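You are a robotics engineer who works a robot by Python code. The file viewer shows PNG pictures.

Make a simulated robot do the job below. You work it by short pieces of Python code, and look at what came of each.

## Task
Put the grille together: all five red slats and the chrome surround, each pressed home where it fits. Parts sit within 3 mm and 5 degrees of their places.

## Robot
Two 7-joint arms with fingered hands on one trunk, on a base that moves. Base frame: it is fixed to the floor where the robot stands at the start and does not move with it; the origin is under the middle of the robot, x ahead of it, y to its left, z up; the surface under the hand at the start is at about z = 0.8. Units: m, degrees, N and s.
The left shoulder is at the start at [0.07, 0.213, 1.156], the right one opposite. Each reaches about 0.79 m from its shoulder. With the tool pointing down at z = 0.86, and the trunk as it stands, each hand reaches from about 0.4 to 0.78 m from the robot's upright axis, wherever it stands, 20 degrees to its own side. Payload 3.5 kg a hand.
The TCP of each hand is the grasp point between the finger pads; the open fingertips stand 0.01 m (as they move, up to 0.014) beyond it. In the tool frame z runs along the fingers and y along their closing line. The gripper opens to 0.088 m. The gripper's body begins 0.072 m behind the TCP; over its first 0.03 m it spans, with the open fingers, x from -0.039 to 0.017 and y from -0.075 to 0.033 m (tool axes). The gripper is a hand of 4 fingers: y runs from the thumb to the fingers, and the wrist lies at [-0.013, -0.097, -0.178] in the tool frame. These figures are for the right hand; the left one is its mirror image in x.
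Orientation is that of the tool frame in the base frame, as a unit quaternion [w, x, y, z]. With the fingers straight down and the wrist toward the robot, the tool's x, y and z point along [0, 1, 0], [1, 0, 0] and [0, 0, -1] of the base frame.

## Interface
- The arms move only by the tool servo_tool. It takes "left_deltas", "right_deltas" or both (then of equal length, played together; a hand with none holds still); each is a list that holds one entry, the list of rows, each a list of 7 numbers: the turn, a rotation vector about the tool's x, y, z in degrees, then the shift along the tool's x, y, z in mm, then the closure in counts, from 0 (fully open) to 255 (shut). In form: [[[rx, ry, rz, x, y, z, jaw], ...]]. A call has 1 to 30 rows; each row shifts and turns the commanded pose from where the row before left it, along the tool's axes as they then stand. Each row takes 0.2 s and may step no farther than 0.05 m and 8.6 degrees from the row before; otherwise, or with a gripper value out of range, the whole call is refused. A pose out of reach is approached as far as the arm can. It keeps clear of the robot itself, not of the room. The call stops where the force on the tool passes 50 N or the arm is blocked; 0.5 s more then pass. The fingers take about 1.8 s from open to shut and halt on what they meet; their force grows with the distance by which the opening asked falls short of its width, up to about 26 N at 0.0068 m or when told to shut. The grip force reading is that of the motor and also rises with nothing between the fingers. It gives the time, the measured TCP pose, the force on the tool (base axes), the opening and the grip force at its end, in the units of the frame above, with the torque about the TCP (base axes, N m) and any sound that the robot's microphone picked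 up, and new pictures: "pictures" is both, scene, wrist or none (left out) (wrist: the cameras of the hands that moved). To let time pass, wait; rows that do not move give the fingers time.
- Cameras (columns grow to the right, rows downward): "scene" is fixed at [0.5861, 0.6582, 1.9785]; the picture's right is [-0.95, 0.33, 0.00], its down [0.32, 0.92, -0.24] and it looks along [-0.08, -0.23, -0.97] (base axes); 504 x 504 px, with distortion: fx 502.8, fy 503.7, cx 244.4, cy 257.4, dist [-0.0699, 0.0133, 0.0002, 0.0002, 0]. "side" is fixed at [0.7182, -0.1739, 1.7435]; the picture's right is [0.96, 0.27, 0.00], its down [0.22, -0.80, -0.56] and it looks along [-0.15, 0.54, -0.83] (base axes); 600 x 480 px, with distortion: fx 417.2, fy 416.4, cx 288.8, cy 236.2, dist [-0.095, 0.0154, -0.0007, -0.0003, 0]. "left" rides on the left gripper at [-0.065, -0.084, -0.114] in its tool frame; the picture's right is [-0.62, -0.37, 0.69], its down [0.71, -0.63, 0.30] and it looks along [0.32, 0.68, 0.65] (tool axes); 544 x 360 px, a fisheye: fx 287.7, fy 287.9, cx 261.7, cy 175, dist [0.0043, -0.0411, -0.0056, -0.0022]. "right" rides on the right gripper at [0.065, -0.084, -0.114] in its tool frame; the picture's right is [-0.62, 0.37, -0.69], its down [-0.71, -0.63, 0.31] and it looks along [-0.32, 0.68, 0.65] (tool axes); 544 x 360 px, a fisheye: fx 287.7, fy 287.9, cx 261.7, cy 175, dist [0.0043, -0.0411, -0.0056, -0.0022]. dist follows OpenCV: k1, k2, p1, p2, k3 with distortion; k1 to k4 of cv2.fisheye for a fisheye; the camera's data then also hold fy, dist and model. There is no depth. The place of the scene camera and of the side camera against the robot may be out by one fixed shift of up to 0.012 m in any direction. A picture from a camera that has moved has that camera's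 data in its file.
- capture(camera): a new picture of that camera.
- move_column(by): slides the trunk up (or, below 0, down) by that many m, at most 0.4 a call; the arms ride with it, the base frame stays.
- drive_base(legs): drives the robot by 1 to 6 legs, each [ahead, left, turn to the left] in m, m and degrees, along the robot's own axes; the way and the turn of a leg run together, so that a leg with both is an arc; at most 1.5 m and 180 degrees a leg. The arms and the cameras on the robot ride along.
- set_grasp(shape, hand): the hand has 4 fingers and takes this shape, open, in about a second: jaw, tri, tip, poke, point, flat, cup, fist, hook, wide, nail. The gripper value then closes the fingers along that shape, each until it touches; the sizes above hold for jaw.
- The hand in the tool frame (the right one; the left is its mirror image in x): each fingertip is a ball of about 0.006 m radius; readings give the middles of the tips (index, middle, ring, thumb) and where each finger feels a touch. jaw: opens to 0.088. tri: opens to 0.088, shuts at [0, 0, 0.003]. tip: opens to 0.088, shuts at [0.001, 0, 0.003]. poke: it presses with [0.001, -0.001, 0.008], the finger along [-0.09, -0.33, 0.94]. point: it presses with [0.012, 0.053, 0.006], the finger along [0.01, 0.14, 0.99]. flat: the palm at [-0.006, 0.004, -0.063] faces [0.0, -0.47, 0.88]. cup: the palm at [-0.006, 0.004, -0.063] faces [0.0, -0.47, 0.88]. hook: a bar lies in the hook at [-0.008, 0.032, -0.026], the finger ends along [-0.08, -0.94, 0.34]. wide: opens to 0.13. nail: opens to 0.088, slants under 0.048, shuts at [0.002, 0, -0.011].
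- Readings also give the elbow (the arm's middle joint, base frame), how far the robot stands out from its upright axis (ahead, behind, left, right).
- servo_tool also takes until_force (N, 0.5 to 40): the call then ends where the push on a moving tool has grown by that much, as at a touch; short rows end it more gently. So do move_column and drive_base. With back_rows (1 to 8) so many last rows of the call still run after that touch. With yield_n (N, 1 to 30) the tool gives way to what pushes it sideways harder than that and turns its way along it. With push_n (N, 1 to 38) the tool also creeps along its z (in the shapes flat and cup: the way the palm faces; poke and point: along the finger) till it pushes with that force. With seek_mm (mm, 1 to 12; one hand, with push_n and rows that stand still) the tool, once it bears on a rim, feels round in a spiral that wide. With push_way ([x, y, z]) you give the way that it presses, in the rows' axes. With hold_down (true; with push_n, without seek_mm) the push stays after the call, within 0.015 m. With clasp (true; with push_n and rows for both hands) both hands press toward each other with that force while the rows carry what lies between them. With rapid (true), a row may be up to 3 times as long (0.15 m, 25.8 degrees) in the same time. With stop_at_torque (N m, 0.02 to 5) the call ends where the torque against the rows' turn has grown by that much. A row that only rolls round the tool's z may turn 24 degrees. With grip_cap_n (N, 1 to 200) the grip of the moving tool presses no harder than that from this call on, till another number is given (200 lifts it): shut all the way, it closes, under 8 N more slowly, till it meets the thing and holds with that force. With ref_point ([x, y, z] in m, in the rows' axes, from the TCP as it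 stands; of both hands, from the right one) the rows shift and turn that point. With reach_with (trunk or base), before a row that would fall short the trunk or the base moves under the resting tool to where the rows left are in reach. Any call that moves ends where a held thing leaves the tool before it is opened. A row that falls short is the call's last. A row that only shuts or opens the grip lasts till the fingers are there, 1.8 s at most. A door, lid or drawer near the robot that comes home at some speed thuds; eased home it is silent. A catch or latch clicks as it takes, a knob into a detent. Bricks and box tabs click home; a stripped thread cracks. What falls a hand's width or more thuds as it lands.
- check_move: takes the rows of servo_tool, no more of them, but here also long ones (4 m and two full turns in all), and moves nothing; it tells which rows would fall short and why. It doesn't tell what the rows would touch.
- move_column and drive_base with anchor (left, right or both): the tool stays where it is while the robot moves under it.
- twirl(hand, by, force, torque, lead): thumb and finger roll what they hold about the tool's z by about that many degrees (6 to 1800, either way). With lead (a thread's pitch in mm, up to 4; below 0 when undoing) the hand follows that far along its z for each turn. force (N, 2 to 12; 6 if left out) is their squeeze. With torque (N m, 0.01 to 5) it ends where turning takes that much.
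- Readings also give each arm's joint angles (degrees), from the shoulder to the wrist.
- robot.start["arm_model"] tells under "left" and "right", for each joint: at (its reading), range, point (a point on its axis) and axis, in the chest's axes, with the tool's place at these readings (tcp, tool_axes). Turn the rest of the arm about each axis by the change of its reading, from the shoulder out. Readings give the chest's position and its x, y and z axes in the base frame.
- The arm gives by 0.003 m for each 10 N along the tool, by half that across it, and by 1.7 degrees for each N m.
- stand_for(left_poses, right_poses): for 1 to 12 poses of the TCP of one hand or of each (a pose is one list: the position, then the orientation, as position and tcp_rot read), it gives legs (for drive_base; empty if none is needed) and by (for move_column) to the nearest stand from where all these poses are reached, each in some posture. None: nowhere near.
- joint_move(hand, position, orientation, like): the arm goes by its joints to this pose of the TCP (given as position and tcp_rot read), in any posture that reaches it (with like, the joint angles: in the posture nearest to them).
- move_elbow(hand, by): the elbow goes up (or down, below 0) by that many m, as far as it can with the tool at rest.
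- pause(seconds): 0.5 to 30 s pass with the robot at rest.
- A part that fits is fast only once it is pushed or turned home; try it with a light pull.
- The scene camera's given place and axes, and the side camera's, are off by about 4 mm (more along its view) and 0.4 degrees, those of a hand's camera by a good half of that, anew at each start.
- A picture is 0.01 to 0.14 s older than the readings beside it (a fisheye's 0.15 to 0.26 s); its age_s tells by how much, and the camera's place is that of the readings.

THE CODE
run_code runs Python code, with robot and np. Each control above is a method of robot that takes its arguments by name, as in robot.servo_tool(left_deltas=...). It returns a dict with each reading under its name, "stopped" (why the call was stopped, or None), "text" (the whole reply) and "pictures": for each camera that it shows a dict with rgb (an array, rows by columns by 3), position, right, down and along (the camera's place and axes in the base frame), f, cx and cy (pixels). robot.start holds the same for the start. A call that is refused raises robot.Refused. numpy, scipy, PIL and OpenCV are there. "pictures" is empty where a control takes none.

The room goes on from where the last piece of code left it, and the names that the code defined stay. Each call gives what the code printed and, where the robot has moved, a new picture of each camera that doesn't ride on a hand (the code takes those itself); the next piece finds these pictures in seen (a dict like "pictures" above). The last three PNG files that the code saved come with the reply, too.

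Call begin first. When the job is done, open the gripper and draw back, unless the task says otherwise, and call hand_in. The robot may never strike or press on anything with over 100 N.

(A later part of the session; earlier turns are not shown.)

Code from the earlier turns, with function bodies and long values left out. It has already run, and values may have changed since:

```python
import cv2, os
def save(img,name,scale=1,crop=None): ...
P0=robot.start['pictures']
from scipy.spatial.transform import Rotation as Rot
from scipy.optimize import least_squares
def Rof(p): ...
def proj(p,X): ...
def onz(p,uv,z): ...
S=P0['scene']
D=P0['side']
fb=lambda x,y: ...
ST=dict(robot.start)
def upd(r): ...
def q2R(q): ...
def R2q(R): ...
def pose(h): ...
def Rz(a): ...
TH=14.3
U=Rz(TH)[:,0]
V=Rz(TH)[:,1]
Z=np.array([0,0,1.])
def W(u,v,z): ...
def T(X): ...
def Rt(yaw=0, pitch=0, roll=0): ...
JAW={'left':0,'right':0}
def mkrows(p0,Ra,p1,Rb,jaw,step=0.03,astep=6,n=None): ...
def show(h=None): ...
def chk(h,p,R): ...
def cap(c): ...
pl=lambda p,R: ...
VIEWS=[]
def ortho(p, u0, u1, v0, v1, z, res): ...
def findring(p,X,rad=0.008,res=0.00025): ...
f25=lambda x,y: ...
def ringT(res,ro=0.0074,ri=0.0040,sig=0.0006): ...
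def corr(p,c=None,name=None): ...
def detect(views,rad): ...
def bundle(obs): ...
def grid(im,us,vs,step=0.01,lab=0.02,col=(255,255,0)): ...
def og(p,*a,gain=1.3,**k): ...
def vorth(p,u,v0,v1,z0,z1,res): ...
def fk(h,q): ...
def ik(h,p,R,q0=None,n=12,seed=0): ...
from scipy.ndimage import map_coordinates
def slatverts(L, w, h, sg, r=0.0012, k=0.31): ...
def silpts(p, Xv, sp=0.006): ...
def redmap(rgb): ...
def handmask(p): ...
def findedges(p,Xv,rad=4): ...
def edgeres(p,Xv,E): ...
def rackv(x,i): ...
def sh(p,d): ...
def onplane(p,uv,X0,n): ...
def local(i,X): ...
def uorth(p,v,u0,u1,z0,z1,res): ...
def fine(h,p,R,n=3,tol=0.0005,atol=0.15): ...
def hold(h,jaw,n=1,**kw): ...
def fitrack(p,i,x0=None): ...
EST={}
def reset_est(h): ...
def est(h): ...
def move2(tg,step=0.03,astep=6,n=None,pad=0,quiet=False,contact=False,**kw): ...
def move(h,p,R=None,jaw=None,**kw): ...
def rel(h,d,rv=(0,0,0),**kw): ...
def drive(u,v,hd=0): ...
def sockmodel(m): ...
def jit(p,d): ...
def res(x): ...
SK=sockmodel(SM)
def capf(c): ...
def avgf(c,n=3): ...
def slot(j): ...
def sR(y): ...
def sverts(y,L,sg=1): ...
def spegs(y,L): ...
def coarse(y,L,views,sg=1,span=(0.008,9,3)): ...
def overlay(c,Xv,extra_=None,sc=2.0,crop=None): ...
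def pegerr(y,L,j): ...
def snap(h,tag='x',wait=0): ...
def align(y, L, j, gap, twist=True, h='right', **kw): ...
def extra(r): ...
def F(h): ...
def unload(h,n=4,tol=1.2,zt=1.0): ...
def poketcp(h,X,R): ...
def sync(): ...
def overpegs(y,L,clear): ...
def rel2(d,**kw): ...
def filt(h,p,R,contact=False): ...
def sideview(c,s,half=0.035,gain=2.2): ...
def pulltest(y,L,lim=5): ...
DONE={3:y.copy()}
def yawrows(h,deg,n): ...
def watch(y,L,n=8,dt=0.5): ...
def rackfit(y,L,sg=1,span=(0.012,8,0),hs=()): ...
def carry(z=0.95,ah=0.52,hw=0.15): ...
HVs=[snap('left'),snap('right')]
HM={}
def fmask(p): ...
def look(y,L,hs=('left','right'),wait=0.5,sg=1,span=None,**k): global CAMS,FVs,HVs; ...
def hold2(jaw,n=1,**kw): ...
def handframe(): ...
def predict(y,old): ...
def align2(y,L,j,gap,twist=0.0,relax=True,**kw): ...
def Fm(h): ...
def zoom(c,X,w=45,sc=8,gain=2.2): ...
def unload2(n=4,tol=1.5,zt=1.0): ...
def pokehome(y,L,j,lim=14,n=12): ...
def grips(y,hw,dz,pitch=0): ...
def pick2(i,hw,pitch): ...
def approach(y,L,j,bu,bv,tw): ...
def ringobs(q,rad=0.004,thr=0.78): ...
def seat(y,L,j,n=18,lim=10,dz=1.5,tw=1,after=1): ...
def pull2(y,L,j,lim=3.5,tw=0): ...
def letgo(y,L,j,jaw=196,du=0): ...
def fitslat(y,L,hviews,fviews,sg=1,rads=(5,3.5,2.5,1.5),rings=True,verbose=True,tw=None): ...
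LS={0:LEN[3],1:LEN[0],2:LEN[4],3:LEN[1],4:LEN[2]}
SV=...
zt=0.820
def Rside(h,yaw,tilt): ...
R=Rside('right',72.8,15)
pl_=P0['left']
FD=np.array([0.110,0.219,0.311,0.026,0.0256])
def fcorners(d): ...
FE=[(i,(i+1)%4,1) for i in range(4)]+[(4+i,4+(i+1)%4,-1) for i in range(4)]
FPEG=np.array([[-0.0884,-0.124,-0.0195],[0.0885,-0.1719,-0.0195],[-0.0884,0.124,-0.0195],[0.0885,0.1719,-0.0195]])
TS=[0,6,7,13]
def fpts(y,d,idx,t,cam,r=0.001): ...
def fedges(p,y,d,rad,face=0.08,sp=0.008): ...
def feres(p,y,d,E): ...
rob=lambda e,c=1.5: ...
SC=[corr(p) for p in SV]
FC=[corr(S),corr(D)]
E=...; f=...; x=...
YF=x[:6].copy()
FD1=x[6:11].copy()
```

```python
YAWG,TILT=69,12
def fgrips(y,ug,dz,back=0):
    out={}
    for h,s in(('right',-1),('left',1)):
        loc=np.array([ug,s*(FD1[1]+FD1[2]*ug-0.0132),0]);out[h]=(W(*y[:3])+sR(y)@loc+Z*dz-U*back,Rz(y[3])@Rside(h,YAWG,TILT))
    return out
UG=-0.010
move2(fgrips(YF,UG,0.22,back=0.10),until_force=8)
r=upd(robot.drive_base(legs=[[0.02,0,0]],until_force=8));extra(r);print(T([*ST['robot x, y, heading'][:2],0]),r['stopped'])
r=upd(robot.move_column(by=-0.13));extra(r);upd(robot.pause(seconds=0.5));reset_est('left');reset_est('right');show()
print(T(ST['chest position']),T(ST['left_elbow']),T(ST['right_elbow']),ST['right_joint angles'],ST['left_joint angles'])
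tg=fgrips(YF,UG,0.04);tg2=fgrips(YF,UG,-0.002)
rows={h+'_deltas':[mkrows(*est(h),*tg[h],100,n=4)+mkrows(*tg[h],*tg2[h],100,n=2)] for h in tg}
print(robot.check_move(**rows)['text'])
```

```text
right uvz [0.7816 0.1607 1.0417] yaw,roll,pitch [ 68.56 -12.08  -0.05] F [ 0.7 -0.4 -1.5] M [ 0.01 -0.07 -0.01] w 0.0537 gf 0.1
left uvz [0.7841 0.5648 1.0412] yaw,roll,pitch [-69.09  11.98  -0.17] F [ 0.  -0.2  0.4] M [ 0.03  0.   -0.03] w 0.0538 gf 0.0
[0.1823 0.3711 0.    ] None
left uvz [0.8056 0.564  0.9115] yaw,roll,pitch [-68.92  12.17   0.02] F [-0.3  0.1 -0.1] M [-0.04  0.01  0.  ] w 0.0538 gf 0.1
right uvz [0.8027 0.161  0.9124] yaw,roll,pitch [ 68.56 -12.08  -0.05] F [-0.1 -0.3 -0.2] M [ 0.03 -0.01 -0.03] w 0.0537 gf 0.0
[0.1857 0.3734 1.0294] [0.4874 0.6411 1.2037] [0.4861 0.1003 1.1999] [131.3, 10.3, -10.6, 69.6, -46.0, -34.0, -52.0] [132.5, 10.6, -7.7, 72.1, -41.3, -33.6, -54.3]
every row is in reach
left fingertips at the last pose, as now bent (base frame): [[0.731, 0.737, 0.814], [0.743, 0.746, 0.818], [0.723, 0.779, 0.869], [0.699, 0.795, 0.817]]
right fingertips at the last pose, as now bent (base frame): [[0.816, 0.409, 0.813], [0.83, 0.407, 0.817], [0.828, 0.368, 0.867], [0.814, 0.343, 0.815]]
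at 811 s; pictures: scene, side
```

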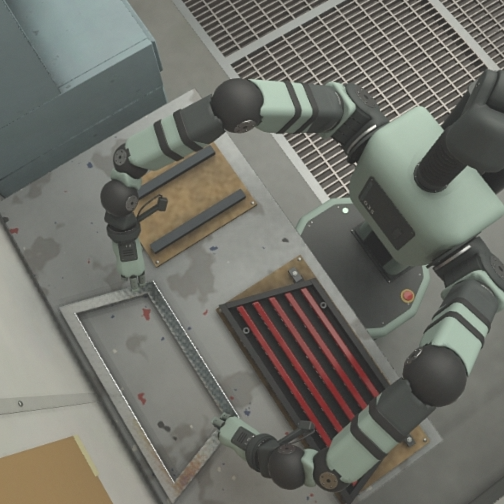

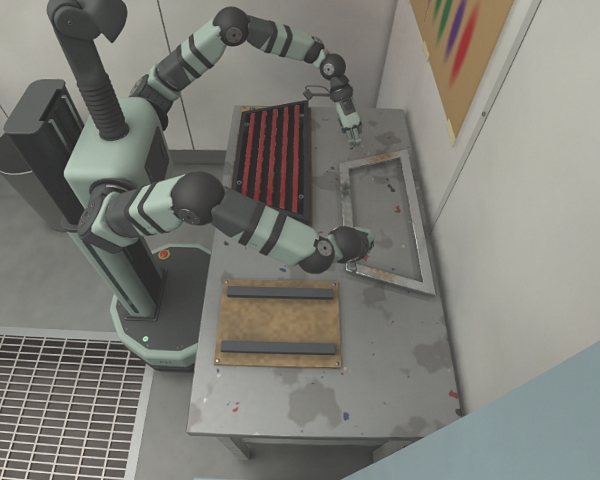

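```python
TILT=10
tg=fgrips(YF,UG,0.025);tg2=fgrips(YF,UG,-0.002)
rows={h+'_deltas':[mkrows(*est(h),*tg[h],100,n=4)+mkrows(*tg[h],*tg2[h],100,n=2)] for h in tg}
txt=robot.check_move(**rows)['text'];print(txt)
def fitframe(y,hviews,fviews,rads=(4,2.5,1.5),sig=(.005,.005,.004,2,2,3),slats=False,verbose=True,d=None):
    d=FD1 if d is None else d
    hq=[corr(p) for p in hviews];fq=[corr(p) for p in fviews];y0=np.array(y,float);x=np.r_[y,np.zeros(6*len(hq))];nh=len(hq)
    for q in hq+fq: q['f32']=np.minimum(q['rgb'].astype(np.float32),200);q['red']=redmap(q['rgb'])
    for rad in rads:
        cams=[jit(q,x[6+6*k:12+6*k]) for k,q in enumerate(hq)]+fq
        E=[fedges(c,x[:6],d,rad if c['model']=='fisheye' else min(rad,2)) for c in cams]
        ES=[[findedges(dict(c,mask=framemask(c,x[:6])),Xv,min(rad,3)) for Xv in SEATED] if slats else [] for c in cams[:nh]]
        def f(x,parts=False):
            cams=[jit(q,x[6+6*k:12+6*k]) for k,q in enumerate(hq)]+fq
            er=[feres(c,x[:6],d,e) for c,e in zip(cams,E)]
            es=[np.concatenate([edgeres(c,Xv,e) for Xv,e in zip(SEATED,es_)]) for c,es_ in zip(cams,ES)] if slats else []
            if parts: return er+es
            return np.concatenate([rob(e/(0.5 if i<nh else 0.7)) for i,e in enumerate(er)]+[rob(e/0.6) for e in es]+[x[6:]/np.array(([.001]*3+[.0025]*3)*nh),(x[:6]-y0)/np.array(sig)])
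        o=least_squares(f,x,x_scale=np.r_[[.001]*3,[.3]*3,[.001]*(6*nh)]);x=o.x
    if verbose:
        pr=f(x,True);print('frame',x[:3].round(4),'yaw,roll,pitch',x[3:6].round(2),'| n',[len(e) for e in pr],'res',[round(float(np.median(np.abs(e))),2) if len(e) else None for e in pr],'jit',[(T(x[6+6*k:9+6*k])*1000).round(1).tolist() for k in range(nh)])
    return x[:6],[jit(q,x[6+6*k:12+6*k]) for k,q in enumerate(hq)]+fq
def framemask(c,y):
    m=np.zeros(c['rgb'].shape[:2],np.uint8);C=fcorners(FD1)
    for i in range(4):
        j=(i+1)%4
        for t in np.arange(0,1,0.05):
            q=[C[i]+(C[j]-C[i])*s for s in(t,t+.05)]+[C[4+i]+(C[4+j]-C[4+i])*s for s in(t+.05,t)]
            X=np.vstack([q,np.array(q)-Z*0.007])@sR(y).T+W(*y[:3])
            if ((X-c['position'])@Rof(c)[2]).min()<0.02: continue
            cv2.fillConvexPoly(m,cv2.convexHull(np.round(proj(c,X)).astype(np.int32)),1)
    m=cv2.dilate(m,np.ones((9,9),np.uint8))>0
    return m|c['mask'] if c.get('mask') is not None else m
SEATED=[sverts(np.r_[DONE[j][0] if j!=1 else 0.547,0.5702,0.8438,-0.37,-0.08,0.5],LS[j]) for j in range(5)]
def flook(y,wait=0.5,**k):
    global HVs,FVs,CAMS
    if wait: upd(robot.pause(seconds=wait))
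    HVs=[snap(h) for h in('left','right')];FVs=[capf('scene'),capf('side')]
    for p in HVs: p['mask']=HM[p['hand']]
    for p in FVs: p['mask']=fmask(p)
    y,CAMS=fitframe(y,HVs,FVs,**k);return y
def foverlay(c,y,sc=2.0,pts=None):
    im=cv2.resize(c['rgb'],None,fx=sc,fy=sc,interpolation=cv2.INTER_CUBIC);C=fcorners(FD1)@sR(y).T+W(*y[:3])
    P=[C[a]+(C[b]-C[a])*t for a,b,s in FE for t in np.arange(0,1,0.005/np.linalg.norm(C[a]-C[b]))]
    for X,col,r in [(P,(0,255,255),1),(FPEG@sR(y).T+W(*y[:3]),(255,255,0),2)]+([(pts,(255,0,255),2)] if pts is not None else []):
        X=np.array(X);X=X[(X-c['position'])@Rof(c)[2]>0.02]
        for uv in (proj(c,X)+.5)*sc-.5: cv2.circle(im,(int(round(uv[0])),int(round(uv[1]))),r,col,-1)
    return im
if txt.startswith('every row'):
    JAW['left']=JAW['right']=130
    move2(tg,step=0.015,until_force=6);print(ST['right_joint angles'],ST['left_joint angles'])
    y=flook(YF)
    save(np.vstack([foverlay(c,y) for c in CAMS[:2]]),'a.png')
```

```text
every row is in reach
left fingertips at the last pose, as now bent (base frame): [[0.731, 0.737, 0.814], [0.743, 0.746, 0.818], [0.724, 0.78, 0.868], [0.699, 0.795, 0.816]]
right fingertips at the last pose, as now bent (base frame): [[0.816, 0.409, 0.813], [0.83, 0.407, 0.816], [0.83, 0.368, 0.867], [0.815, 0.343, 0.815]]
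right uvz [0.888  0.1628 0.8455] yaw,roll,pitch [69.03 -9.88  0.  ] F [ 0.3  0.1 -0.1] M [-0.03 -0.02 -0.01] w 0.0431 gf 0.0
left uvz [0.8864 0.5644 0.8455] yaw,roll,pitch [-68.87   9.84   0.13] F [0.1 0.3 0.5] M [0.01 0.01 0.03] w 0.0426 gf 0.0
[94.4, 12.2, 28.2, 13.1, -16.8, -66.5, -70.3] [98.7, 14.0, 18.2, 22.0, -30.6, -58.4, -56.7]
frame [0.8952 0.3636 0.8207] yaw,roll,pitch [-0.17  0.11 -0.17] | n [61, 62, 169, 101] res [0.12, 0.13, 0.33, 0.18] jit [[-2.0, 0.7, -0.3], [-2.4, -0.7, 0.3]]
at 817 s; pictures: scene, side, a.png
```

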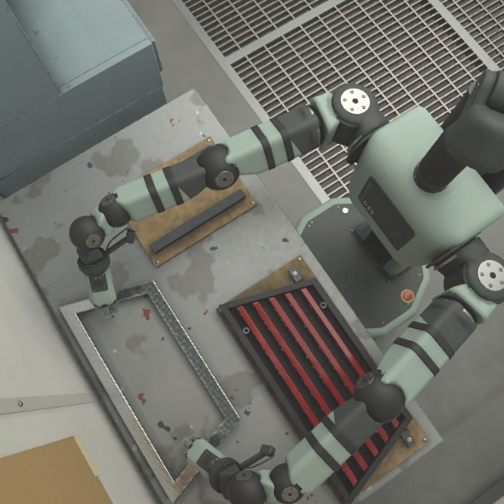

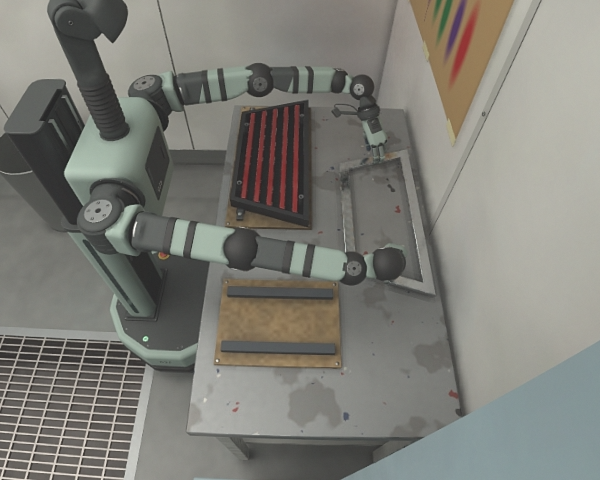

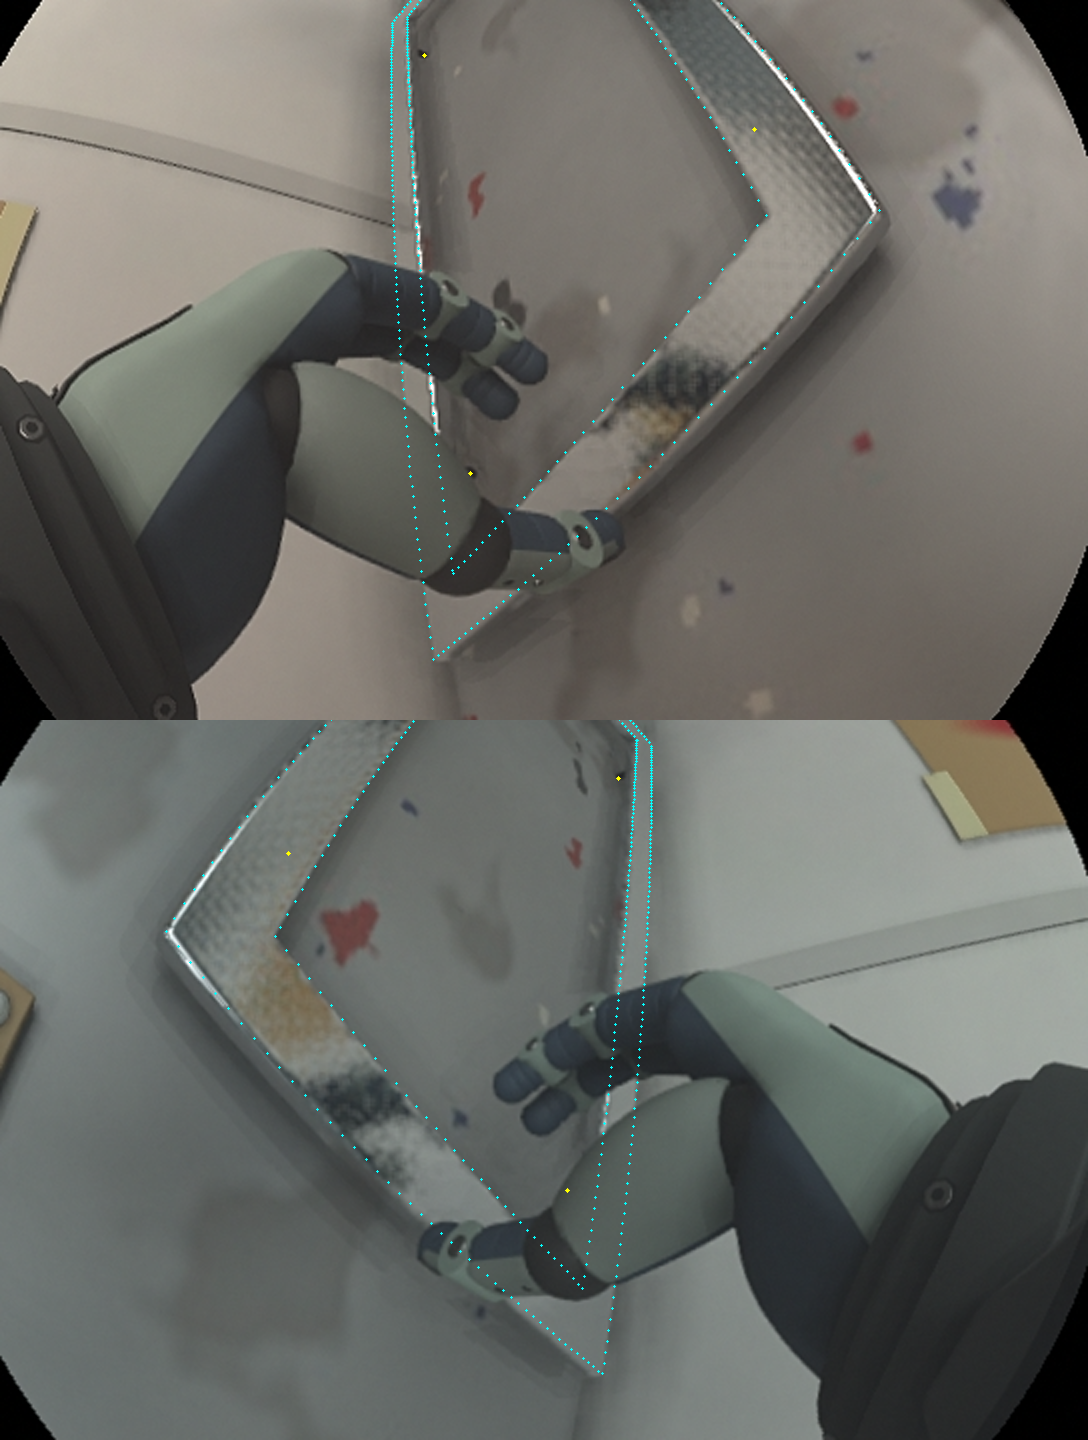

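```python
TILT=11.5;UG=-0.013
move2(fgrips(YF,UG,0.012),step=0.008,until_force=5,quiet=True)
r=move2(fgrips(YF,UG,-0.001),step=0.004,until_force=4,pad=3);print(ST['right_joint angles'],ST['left_joint angles'])
def tipz():
    for h in('right','left'):
        p,R=pose(h);print(h,[T(p+R@np.array(ST[h+'_fingertips'][i])).round(4).tolist() for i in(0,1,3)],'touch',ST.get(h+'_touch'))
tipz()
if not r['stopped']:
    hold2(255,n=3,grip_cap_n=16);tipz()
    y=flook(YF)
    rel2({'left':(-1,0,6),'right':(-1,0,6)},step=0.002,contact=True,pad=4);print(Fm('right'),Fm('left'))
    y=flook(y+[0,0,0.005,0,0,0]);tipz()
    save(np.vstack([foverlay(c,y) for c in CAMS[:2]]),'a.png')
```

```text
right uvz [0.8831 0.1626 0.8208] yaw,roll,pitch [ 69.12 -11.38   0.08] F [0.  0.4 0.2] M [-0.03 -0.03  0.04] w 0.0431 gf 0.0
left uvz [0.8823 0.5666 0.8192] yaw,roll,pitch [-69.33  11.33  -0.04] F [ 0.1  0.5 -0.7] M [-0.01 -0.01  0.01] w 0.0426 gf 0.1
[99.4, 14.9, 18.2, 27.2, -27.2, -54.4, -63.2] [100.2, 13.9, 11.0, 27.7, -35.8, -50.6, -54.0]
right [[0.8866, 0.1895, 0.8162], [0.9003, 0.1853, 0.8194], [0.8734, 0.1358, 0.8181]] touch [[0.0057, -0.0068, 0.0045], None, None, None]
left [[0.8861, 0.5391, 0.8132], [0.8994, 0.5442, 0.8171], [0.8733, 0.5929, 0.816]] touch [[-0.0047, -0.0002, 0.008], None, None, None]
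left uvz [0.882  0.5663 0.819 ] yaw,roll,pitch [-69.33  11.33  -0.04] F [ 0.5 -1.7  0.7] M [-0.02 -0.01 -0.02] w 0.0205 gf 15.8
right uvz [0.8832 0.163  0.8204] yaw,roll,pitch [ 69.13 -11.14   0.07] F [-0.6  1.8  0. ] M [ 0.04 -0.    0.01] w 0.0204 gf 16.2
right [[0.883, 0.1805, 0.816], [0.8967, 0.1763, 0.8191], [0.8775, 0.1459, 0.8184]] touch [[0.0075, 0.0124, 0.003], [-0.0063, 0.0133, 0.0034], None, [0.0009, -0.0138, 0.0019]]
left [[0.8802, 0.5489, 0.8142], [0.8965, 0.5535, 0.8172], [0.8763, 0.5832, 0.8171]] touch [[-0.0086, 0.0114, 0.0022], [0.0073, 0.0133, 0.0032], None, [-0.0002, -0.0139, 0.0016]]
frame [0.8944 0.3643 0.8222] yaw,roll,pitch [-0.12  0.    0.42] | n [42, 28, 173, 107] res [0.09, 0.09, 0.31, 0.17] jit [[-0.7, 0.2, -0.3], [-0.7, -0.1, -0.6]]
left uvz [0.8802 0.5659 0.8263] yaw,roll,pitch [-69.33  11.33  -0.04] F [-0.1 -1.8 -0.6] M [-0.03  0.04 -0.02] w 0.0201 gf 16.3
right uvz [0.8799 0.1623 0.824 ] yaw,roll,pitch [ 69.13 -11.14   0.07] F [ 0.5  1.4 -0.5] M [-0.05  0.02 -0.01] w 0.0202 gf 16.2
[-0.2265  1.3787 -0.94  ] [ 0.0667 -1.8436 -1.09  ]
frame [0.8927 0.3638 0.8272] yaw,roll,pitch [-0.2   0.17  2.69] | n [48, 32, 133, 104] res [0.11, 0.06, 0.14, 0.21] jit [[0.3, -0.2, -0.6], [0.2, -0.6, -1.4]]
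right [[0.8796, 0.1798, 0.8196], [0.8934, 0.1756, 0.8227], [0.874, 0.1468, 0.8221]] touch [[0.0076, 0.0124, 0.0032], [-0.0064, 0.0137, 0.0027], None, [0.0014, -0.0144, 0.0021]]
left [[0.88, 0.5488, 0.8213], [0.8945, 0.5532, 0.8245], [0.8738, 0.5822, 0.824]] touch [[-0.0065, 0.0131, 0.0026], [0.0083, 0.0129, 0.0031], None, [0.0002, -0.0136, 0.0016]]
at 825 s; pictures: scene, side, a.png
```

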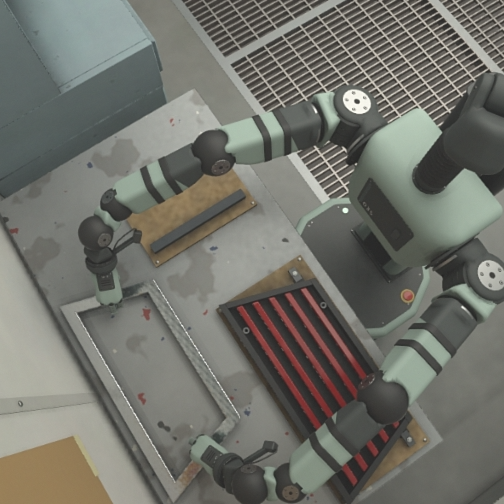

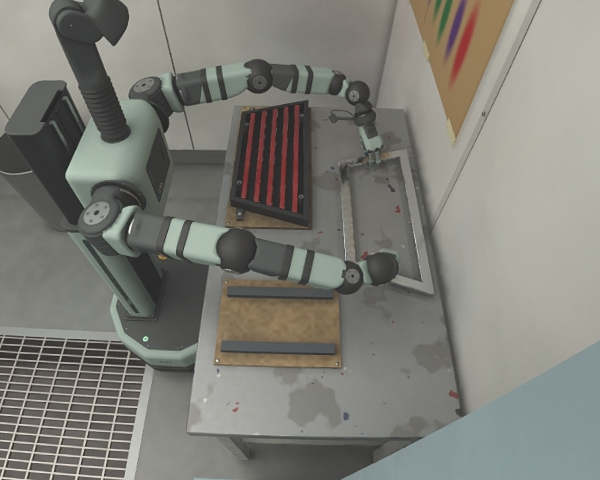

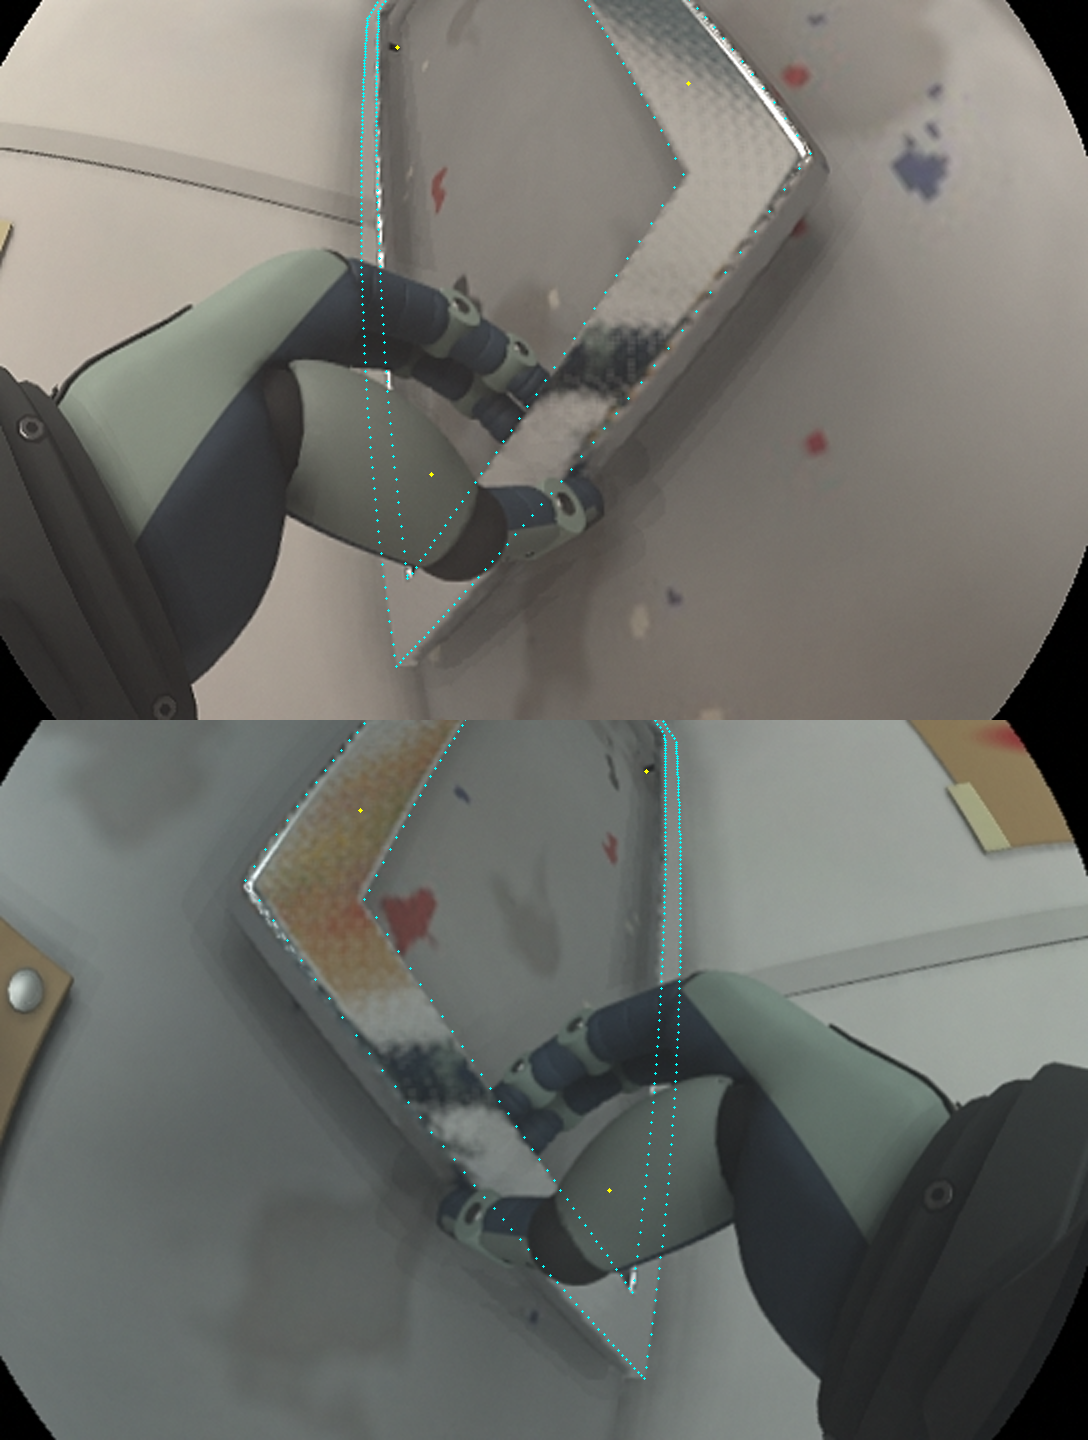

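```python
rel2({'left':(-3,0,8),'right':(-3,0,8)},step=0.002,contact=True,pad=4,quiet=True);print(Fm('right'),Fm('left'))
y=flook(y+[-0.003,0,0.008,0,0,0],rads=(6,4,2.5,1.5))
for i in range(3): y=flook(y,wait=2)
tipz()
save(np.vstack([foverlay(c,y) for c in CAMS[:2]]),'a.png')
```

```text
[ 0.003   2.7649 -0.85  ] [-0.1136 -3.0773 -0.88  ]
frame [0.8904 0.364  0.8347] yaw,roll,pitch [-0.32  0.06  3.34] | n [22, 31, 133, 102] res [0.08, 0.07, 0.13, 0.19] jit [[-0.5, -0.3, -0.3], [0.3, 0.2, -0.3]]
frame [0.8902 0.3639 0.8346] yaw,roll,pitch [-0.33  0.1   3.14] | n [19, 28, 132, 101] res [0.12, 0.06, 0.13, 0.19] jit [[-0.7, -0.3, -0.2], [0.3, -0.1, -0.2]]
frame [0.8902 0.3639 0.8346] yaw,roll,pitch [-0.33  0.1   3.14] | n [18, 27, 132, 101] res [0.1, 0.08, 0.14, 0.19] jit [[-0.7, -0.3, -0.2], [0.2, -0.1, -0.2]]
frame [0.8902 0.3639 0.8346] yaw,roll,pitch [-0.34  0.06  3.12] | n [17, 29, 132, 101] res [0.13, 0.07, 0.14, 0.2] jit [[-0.7, -0.2, -0.2], [0.3, 0.1, -0.4]]
right [[0.876, 0.1783, 0.8278], [0.8915, 0.1752, 0.8304], [0.8715, 0.1453, 0.8293]] touch [[0.0078, 0.0132, 0.003], [-0.007, 0.0142, 0.0028], None, [0.0017, -0.0142, 0.0014]]
left [[0.8786, 0.5497, 0.8289], [0.8932, 0.554, 0.832], [0.8725, 0.5831, 0.8315]] touch [[-0.0064, 0.0124, 0.0027], [0.0082, 0.0138, 0.0025], None, [-0.0006, -0.0129, 0.0021]]
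at 834 s; pictures: scene, side, a.png
```

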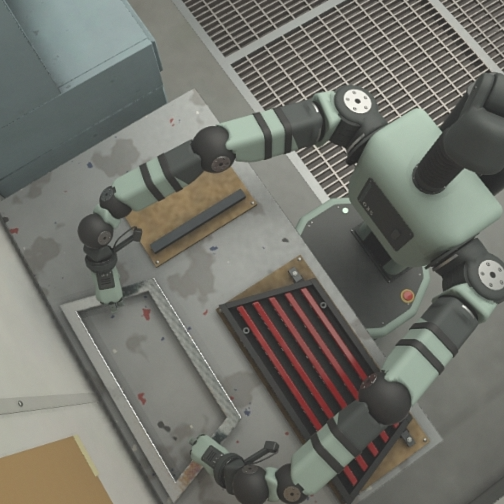

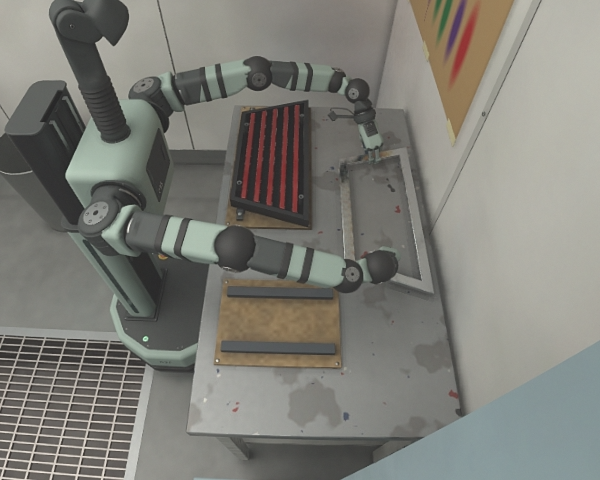

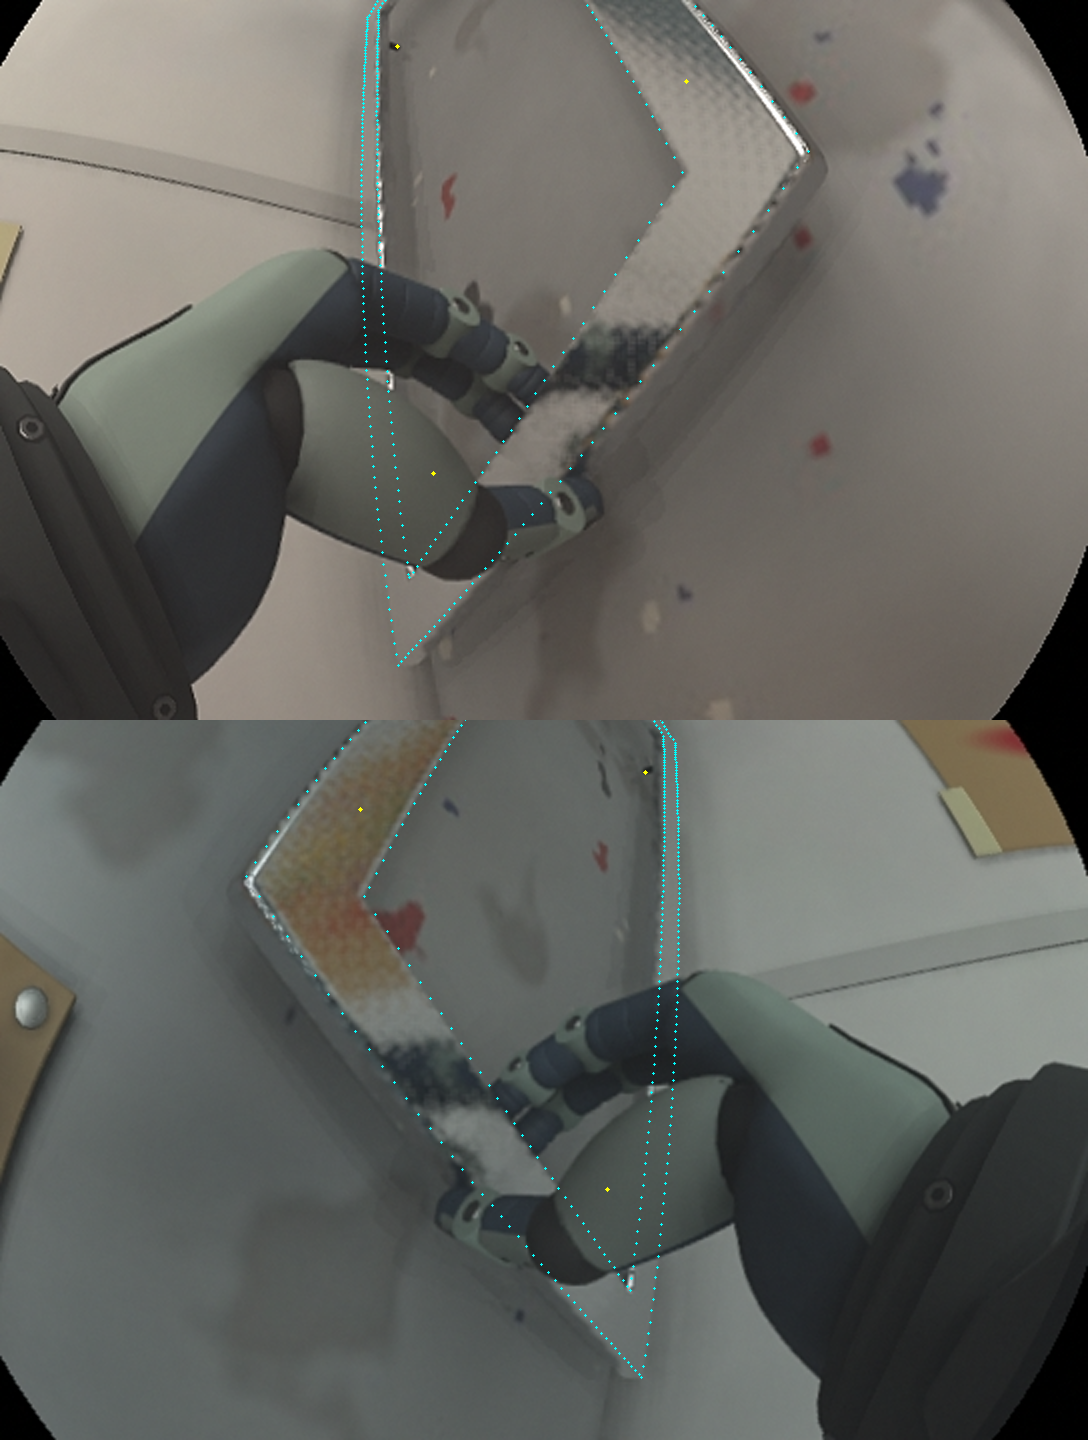

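```python
def fmove(y,tgt,relax=True,**kw):
    Rd=sR(tgt)@sR(y).T;tg={};sq=(Fm('left')[1]-Fm('right')[1])/2*0.00012 if relax else 0
    for h,s in(('left',1),('right',-1)):
        p,R=est(h);tg[h]=(W(*tgt[:3])+Rd@(p-W(*y[:3]))+V*s*sq,Rd@R)
    r=move2(tg,**{'step':0.008,'astep':1.0,'contact':True,'pad':3,'quiet':True,**kw});print('   F right',Fm('right').round(1),'left',Fm('left').round(1),'w',ST['right_grip_width'],ST['left_grip_width'])
    return np.array(tgt,float),r
y,r=fmove(y,[y[0]-0.015,y[1],y[2]+0.008,-0.38,0,0])
y=flook(y)
old=handframe();r=upd(robot.move_column(by=0.065,until_force=8));extra(r);upd(robot.pause(seconds=0.5))
for h in EST: EST[h]['p']=EST[h]['p']+Z*0.065
y=flook(y+[0,0,0.065,0,0,0],rads=(6,4,2.5,1.5));show()
for i in range(3):
    y,r=fmove(y,[y[0]-0.04,y[1],y[2],-0.38,0,y[5]],until_force=8)
    if r['stopped']: break
y=flook(y,rads=(6,4,2.5,1.5))
save(np.vstack([foverlay(c,y) for c in CAMS[:2]]),'a.png')
```

```text
F right [-0.1 -0.9 -0.9] left [ 0.2  0.8 -0.8] w 0.0191 0.0201
frame [0.875  0.364  0.8437] yaw,roll,pitch [-0.3   0.66  0.06] | n [27, 13, 176, 98] res [0.32, 0.1, 0.34, 0.12] jit [[-0.5, 0.1, 3.1], [-0.7, -0.7, -1.0]]
frame [0.8752 0.3634 0.9087] yaw,roll,pitch [-0.28 -0.13  1.47] | n [36, 12, 132, 92] res [0.44, 0.09, 0.51, 0.18] jit [[-0.5, 2.6, 3.9], [-0.3, -0.1, -0.2]]
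left uvz [0.8623 0.5644 0.9068] yaw,roll,pitch [-69.36  14.4    0.92] F [-0.8  1.  -0.8] M [0.02 0.06 0.  ] w 0.0196 gf 16.2
right uvz [0.8624 0.1622 0.9061] yaw,roll,pitch [ 68.76 -14.21   0.98] F [-0.4 -1.3 -1.2] M [-0.02  0.    0.02] w 0.0191 gf 15.9
   F right [-0.1 -1.3 -0.8] left [ 0.1  1.4 -0.7] w 0.0189 0.0194
   F right [-0.2 -2.6 -0.7] left [ 0.1  2.5 -0.8] w 0.0187 0.0192
   F right [ 0.2  1.5 -0.7] left [ 0.2 -1.  -1.1] w 0.0185 0.0192
frame [0.755  0.3643 0.9084] yaw,roll,pitch [-0.41  0.14  3.31] | n [44, 7, 177, 138] res [0.27, 0.09, 0.3, 0.41] jit [[-0.9, 0.9, 4.0], [1.3, -0.0, 0.7]]
at 850 s; pictures: scene, side, a.png
```

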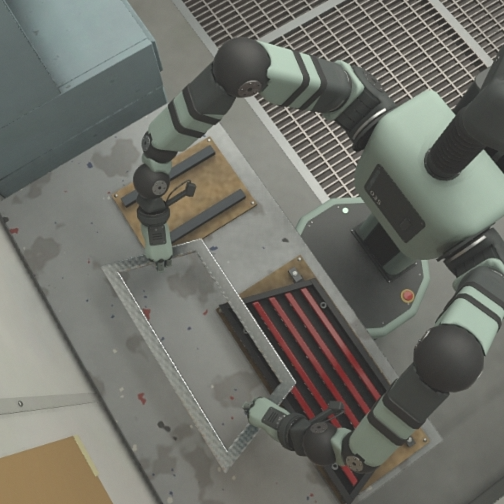

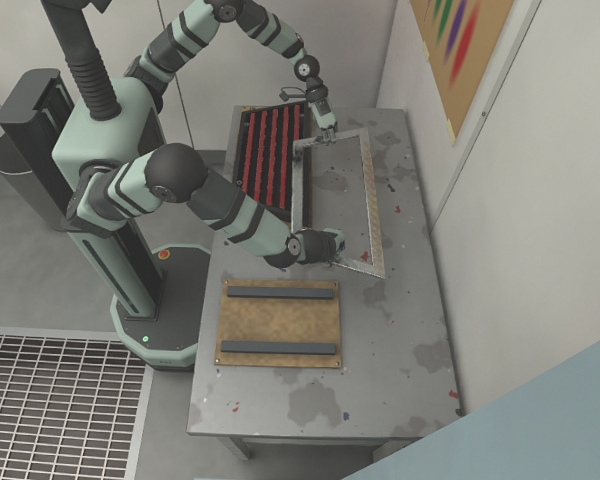

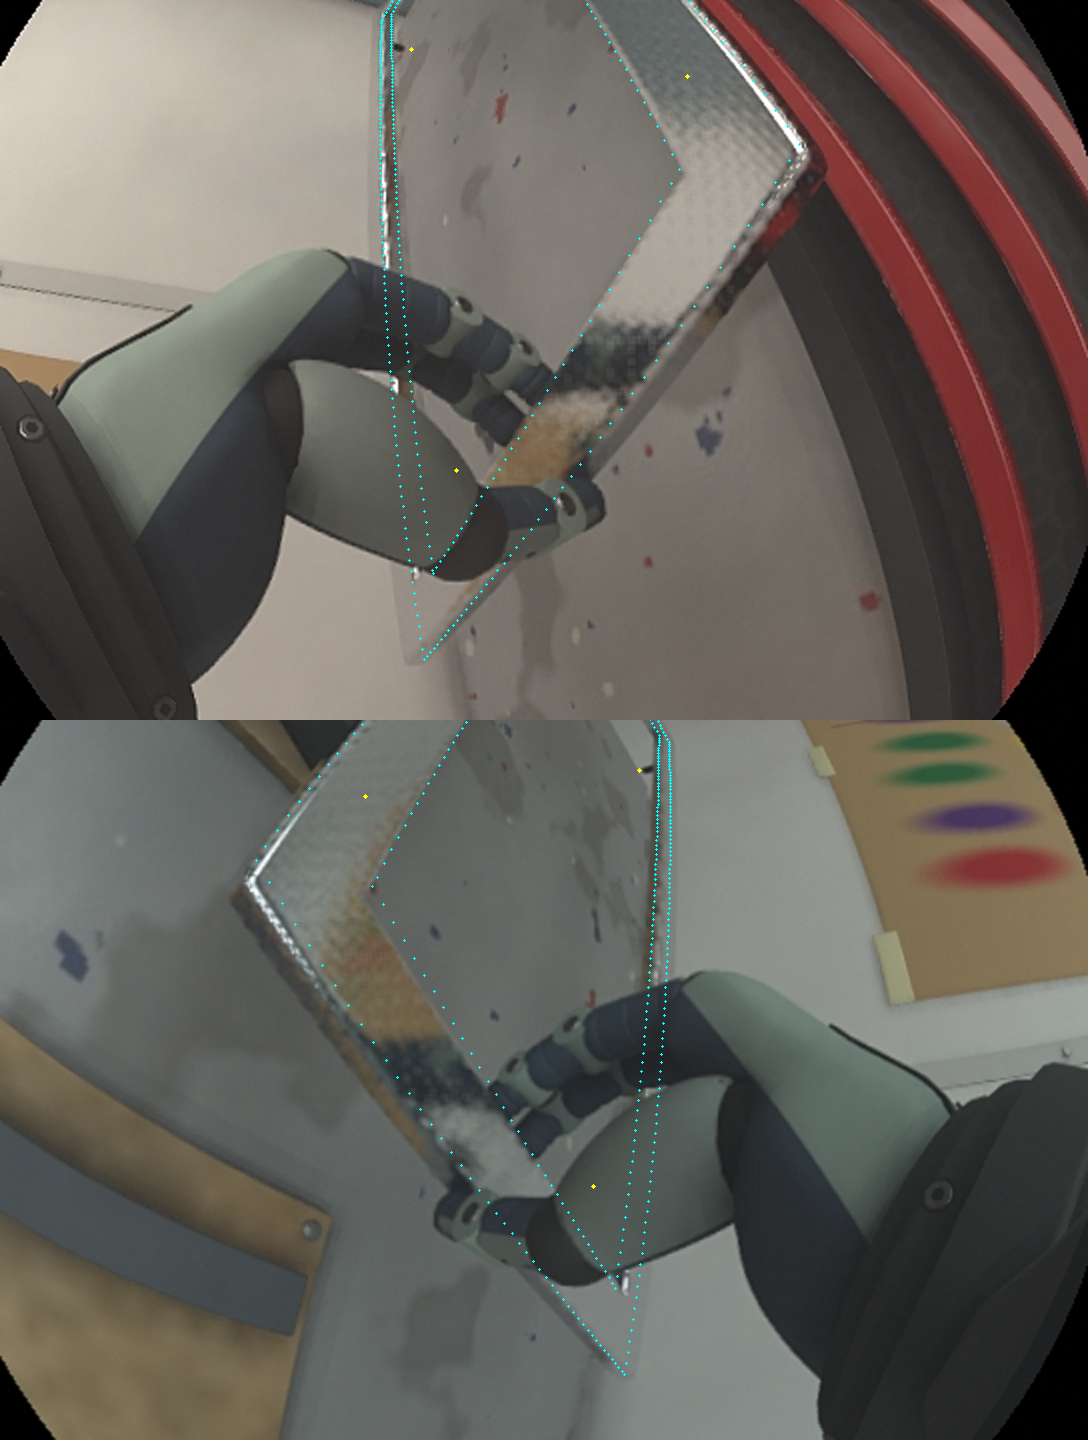

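```python
y=np.array([0.755,0.364,0.9085,-0.35,0.1,0.7])
old=handframe();drive(0.012,0.575);y=predict(y,old);print(y)
y2=flook(y,rads=(5,3,2,1.5),slats=True)
save(np.vstack([foverlay(c,y2,pts=SK[TS]) for c in CAMS[:2]]),'a.png')
save(og(CAMS[2],0.44,0.73,0.29,0.85,y[2],0.0004),'b.png')
```

```text
base [0.0107 0.5829] -0.6000000000000014
left uvz [0.5744 0.7733 0.907 ] yaw,roll,pitch [-69.35  14.26   1.  ] F [ 0.5 -1.9 -1.7] M [ 0.03  0.01 -0.04] w 0.0199 gf 15.7
right uvz [0.5717 0.3696 0.9058] yaw,roll,pitch [ 68.62 -14.33   1.12] F [ 0.2  1.2 -1.3] M [-0.03  0.03  0.04] w 0.0182 gf 15.7
[ 0.5855  0.5716  0.909  -0.3012  0.1     0.7   ]
frame [0.5859 0.5707 0.9083] yaw,roll,pitch [-0.4   0.26  1.08] | n [44, 21, 176, 131, 293, 188] res [0.16, 0.07, 0.43, 0.2, 0.19, 0.16] jit [[-0.8, 0.5, 0.1], [1.0, -1.2, 0.4]]
at 853 s; pictures: scene, side, a.png, b.png
```

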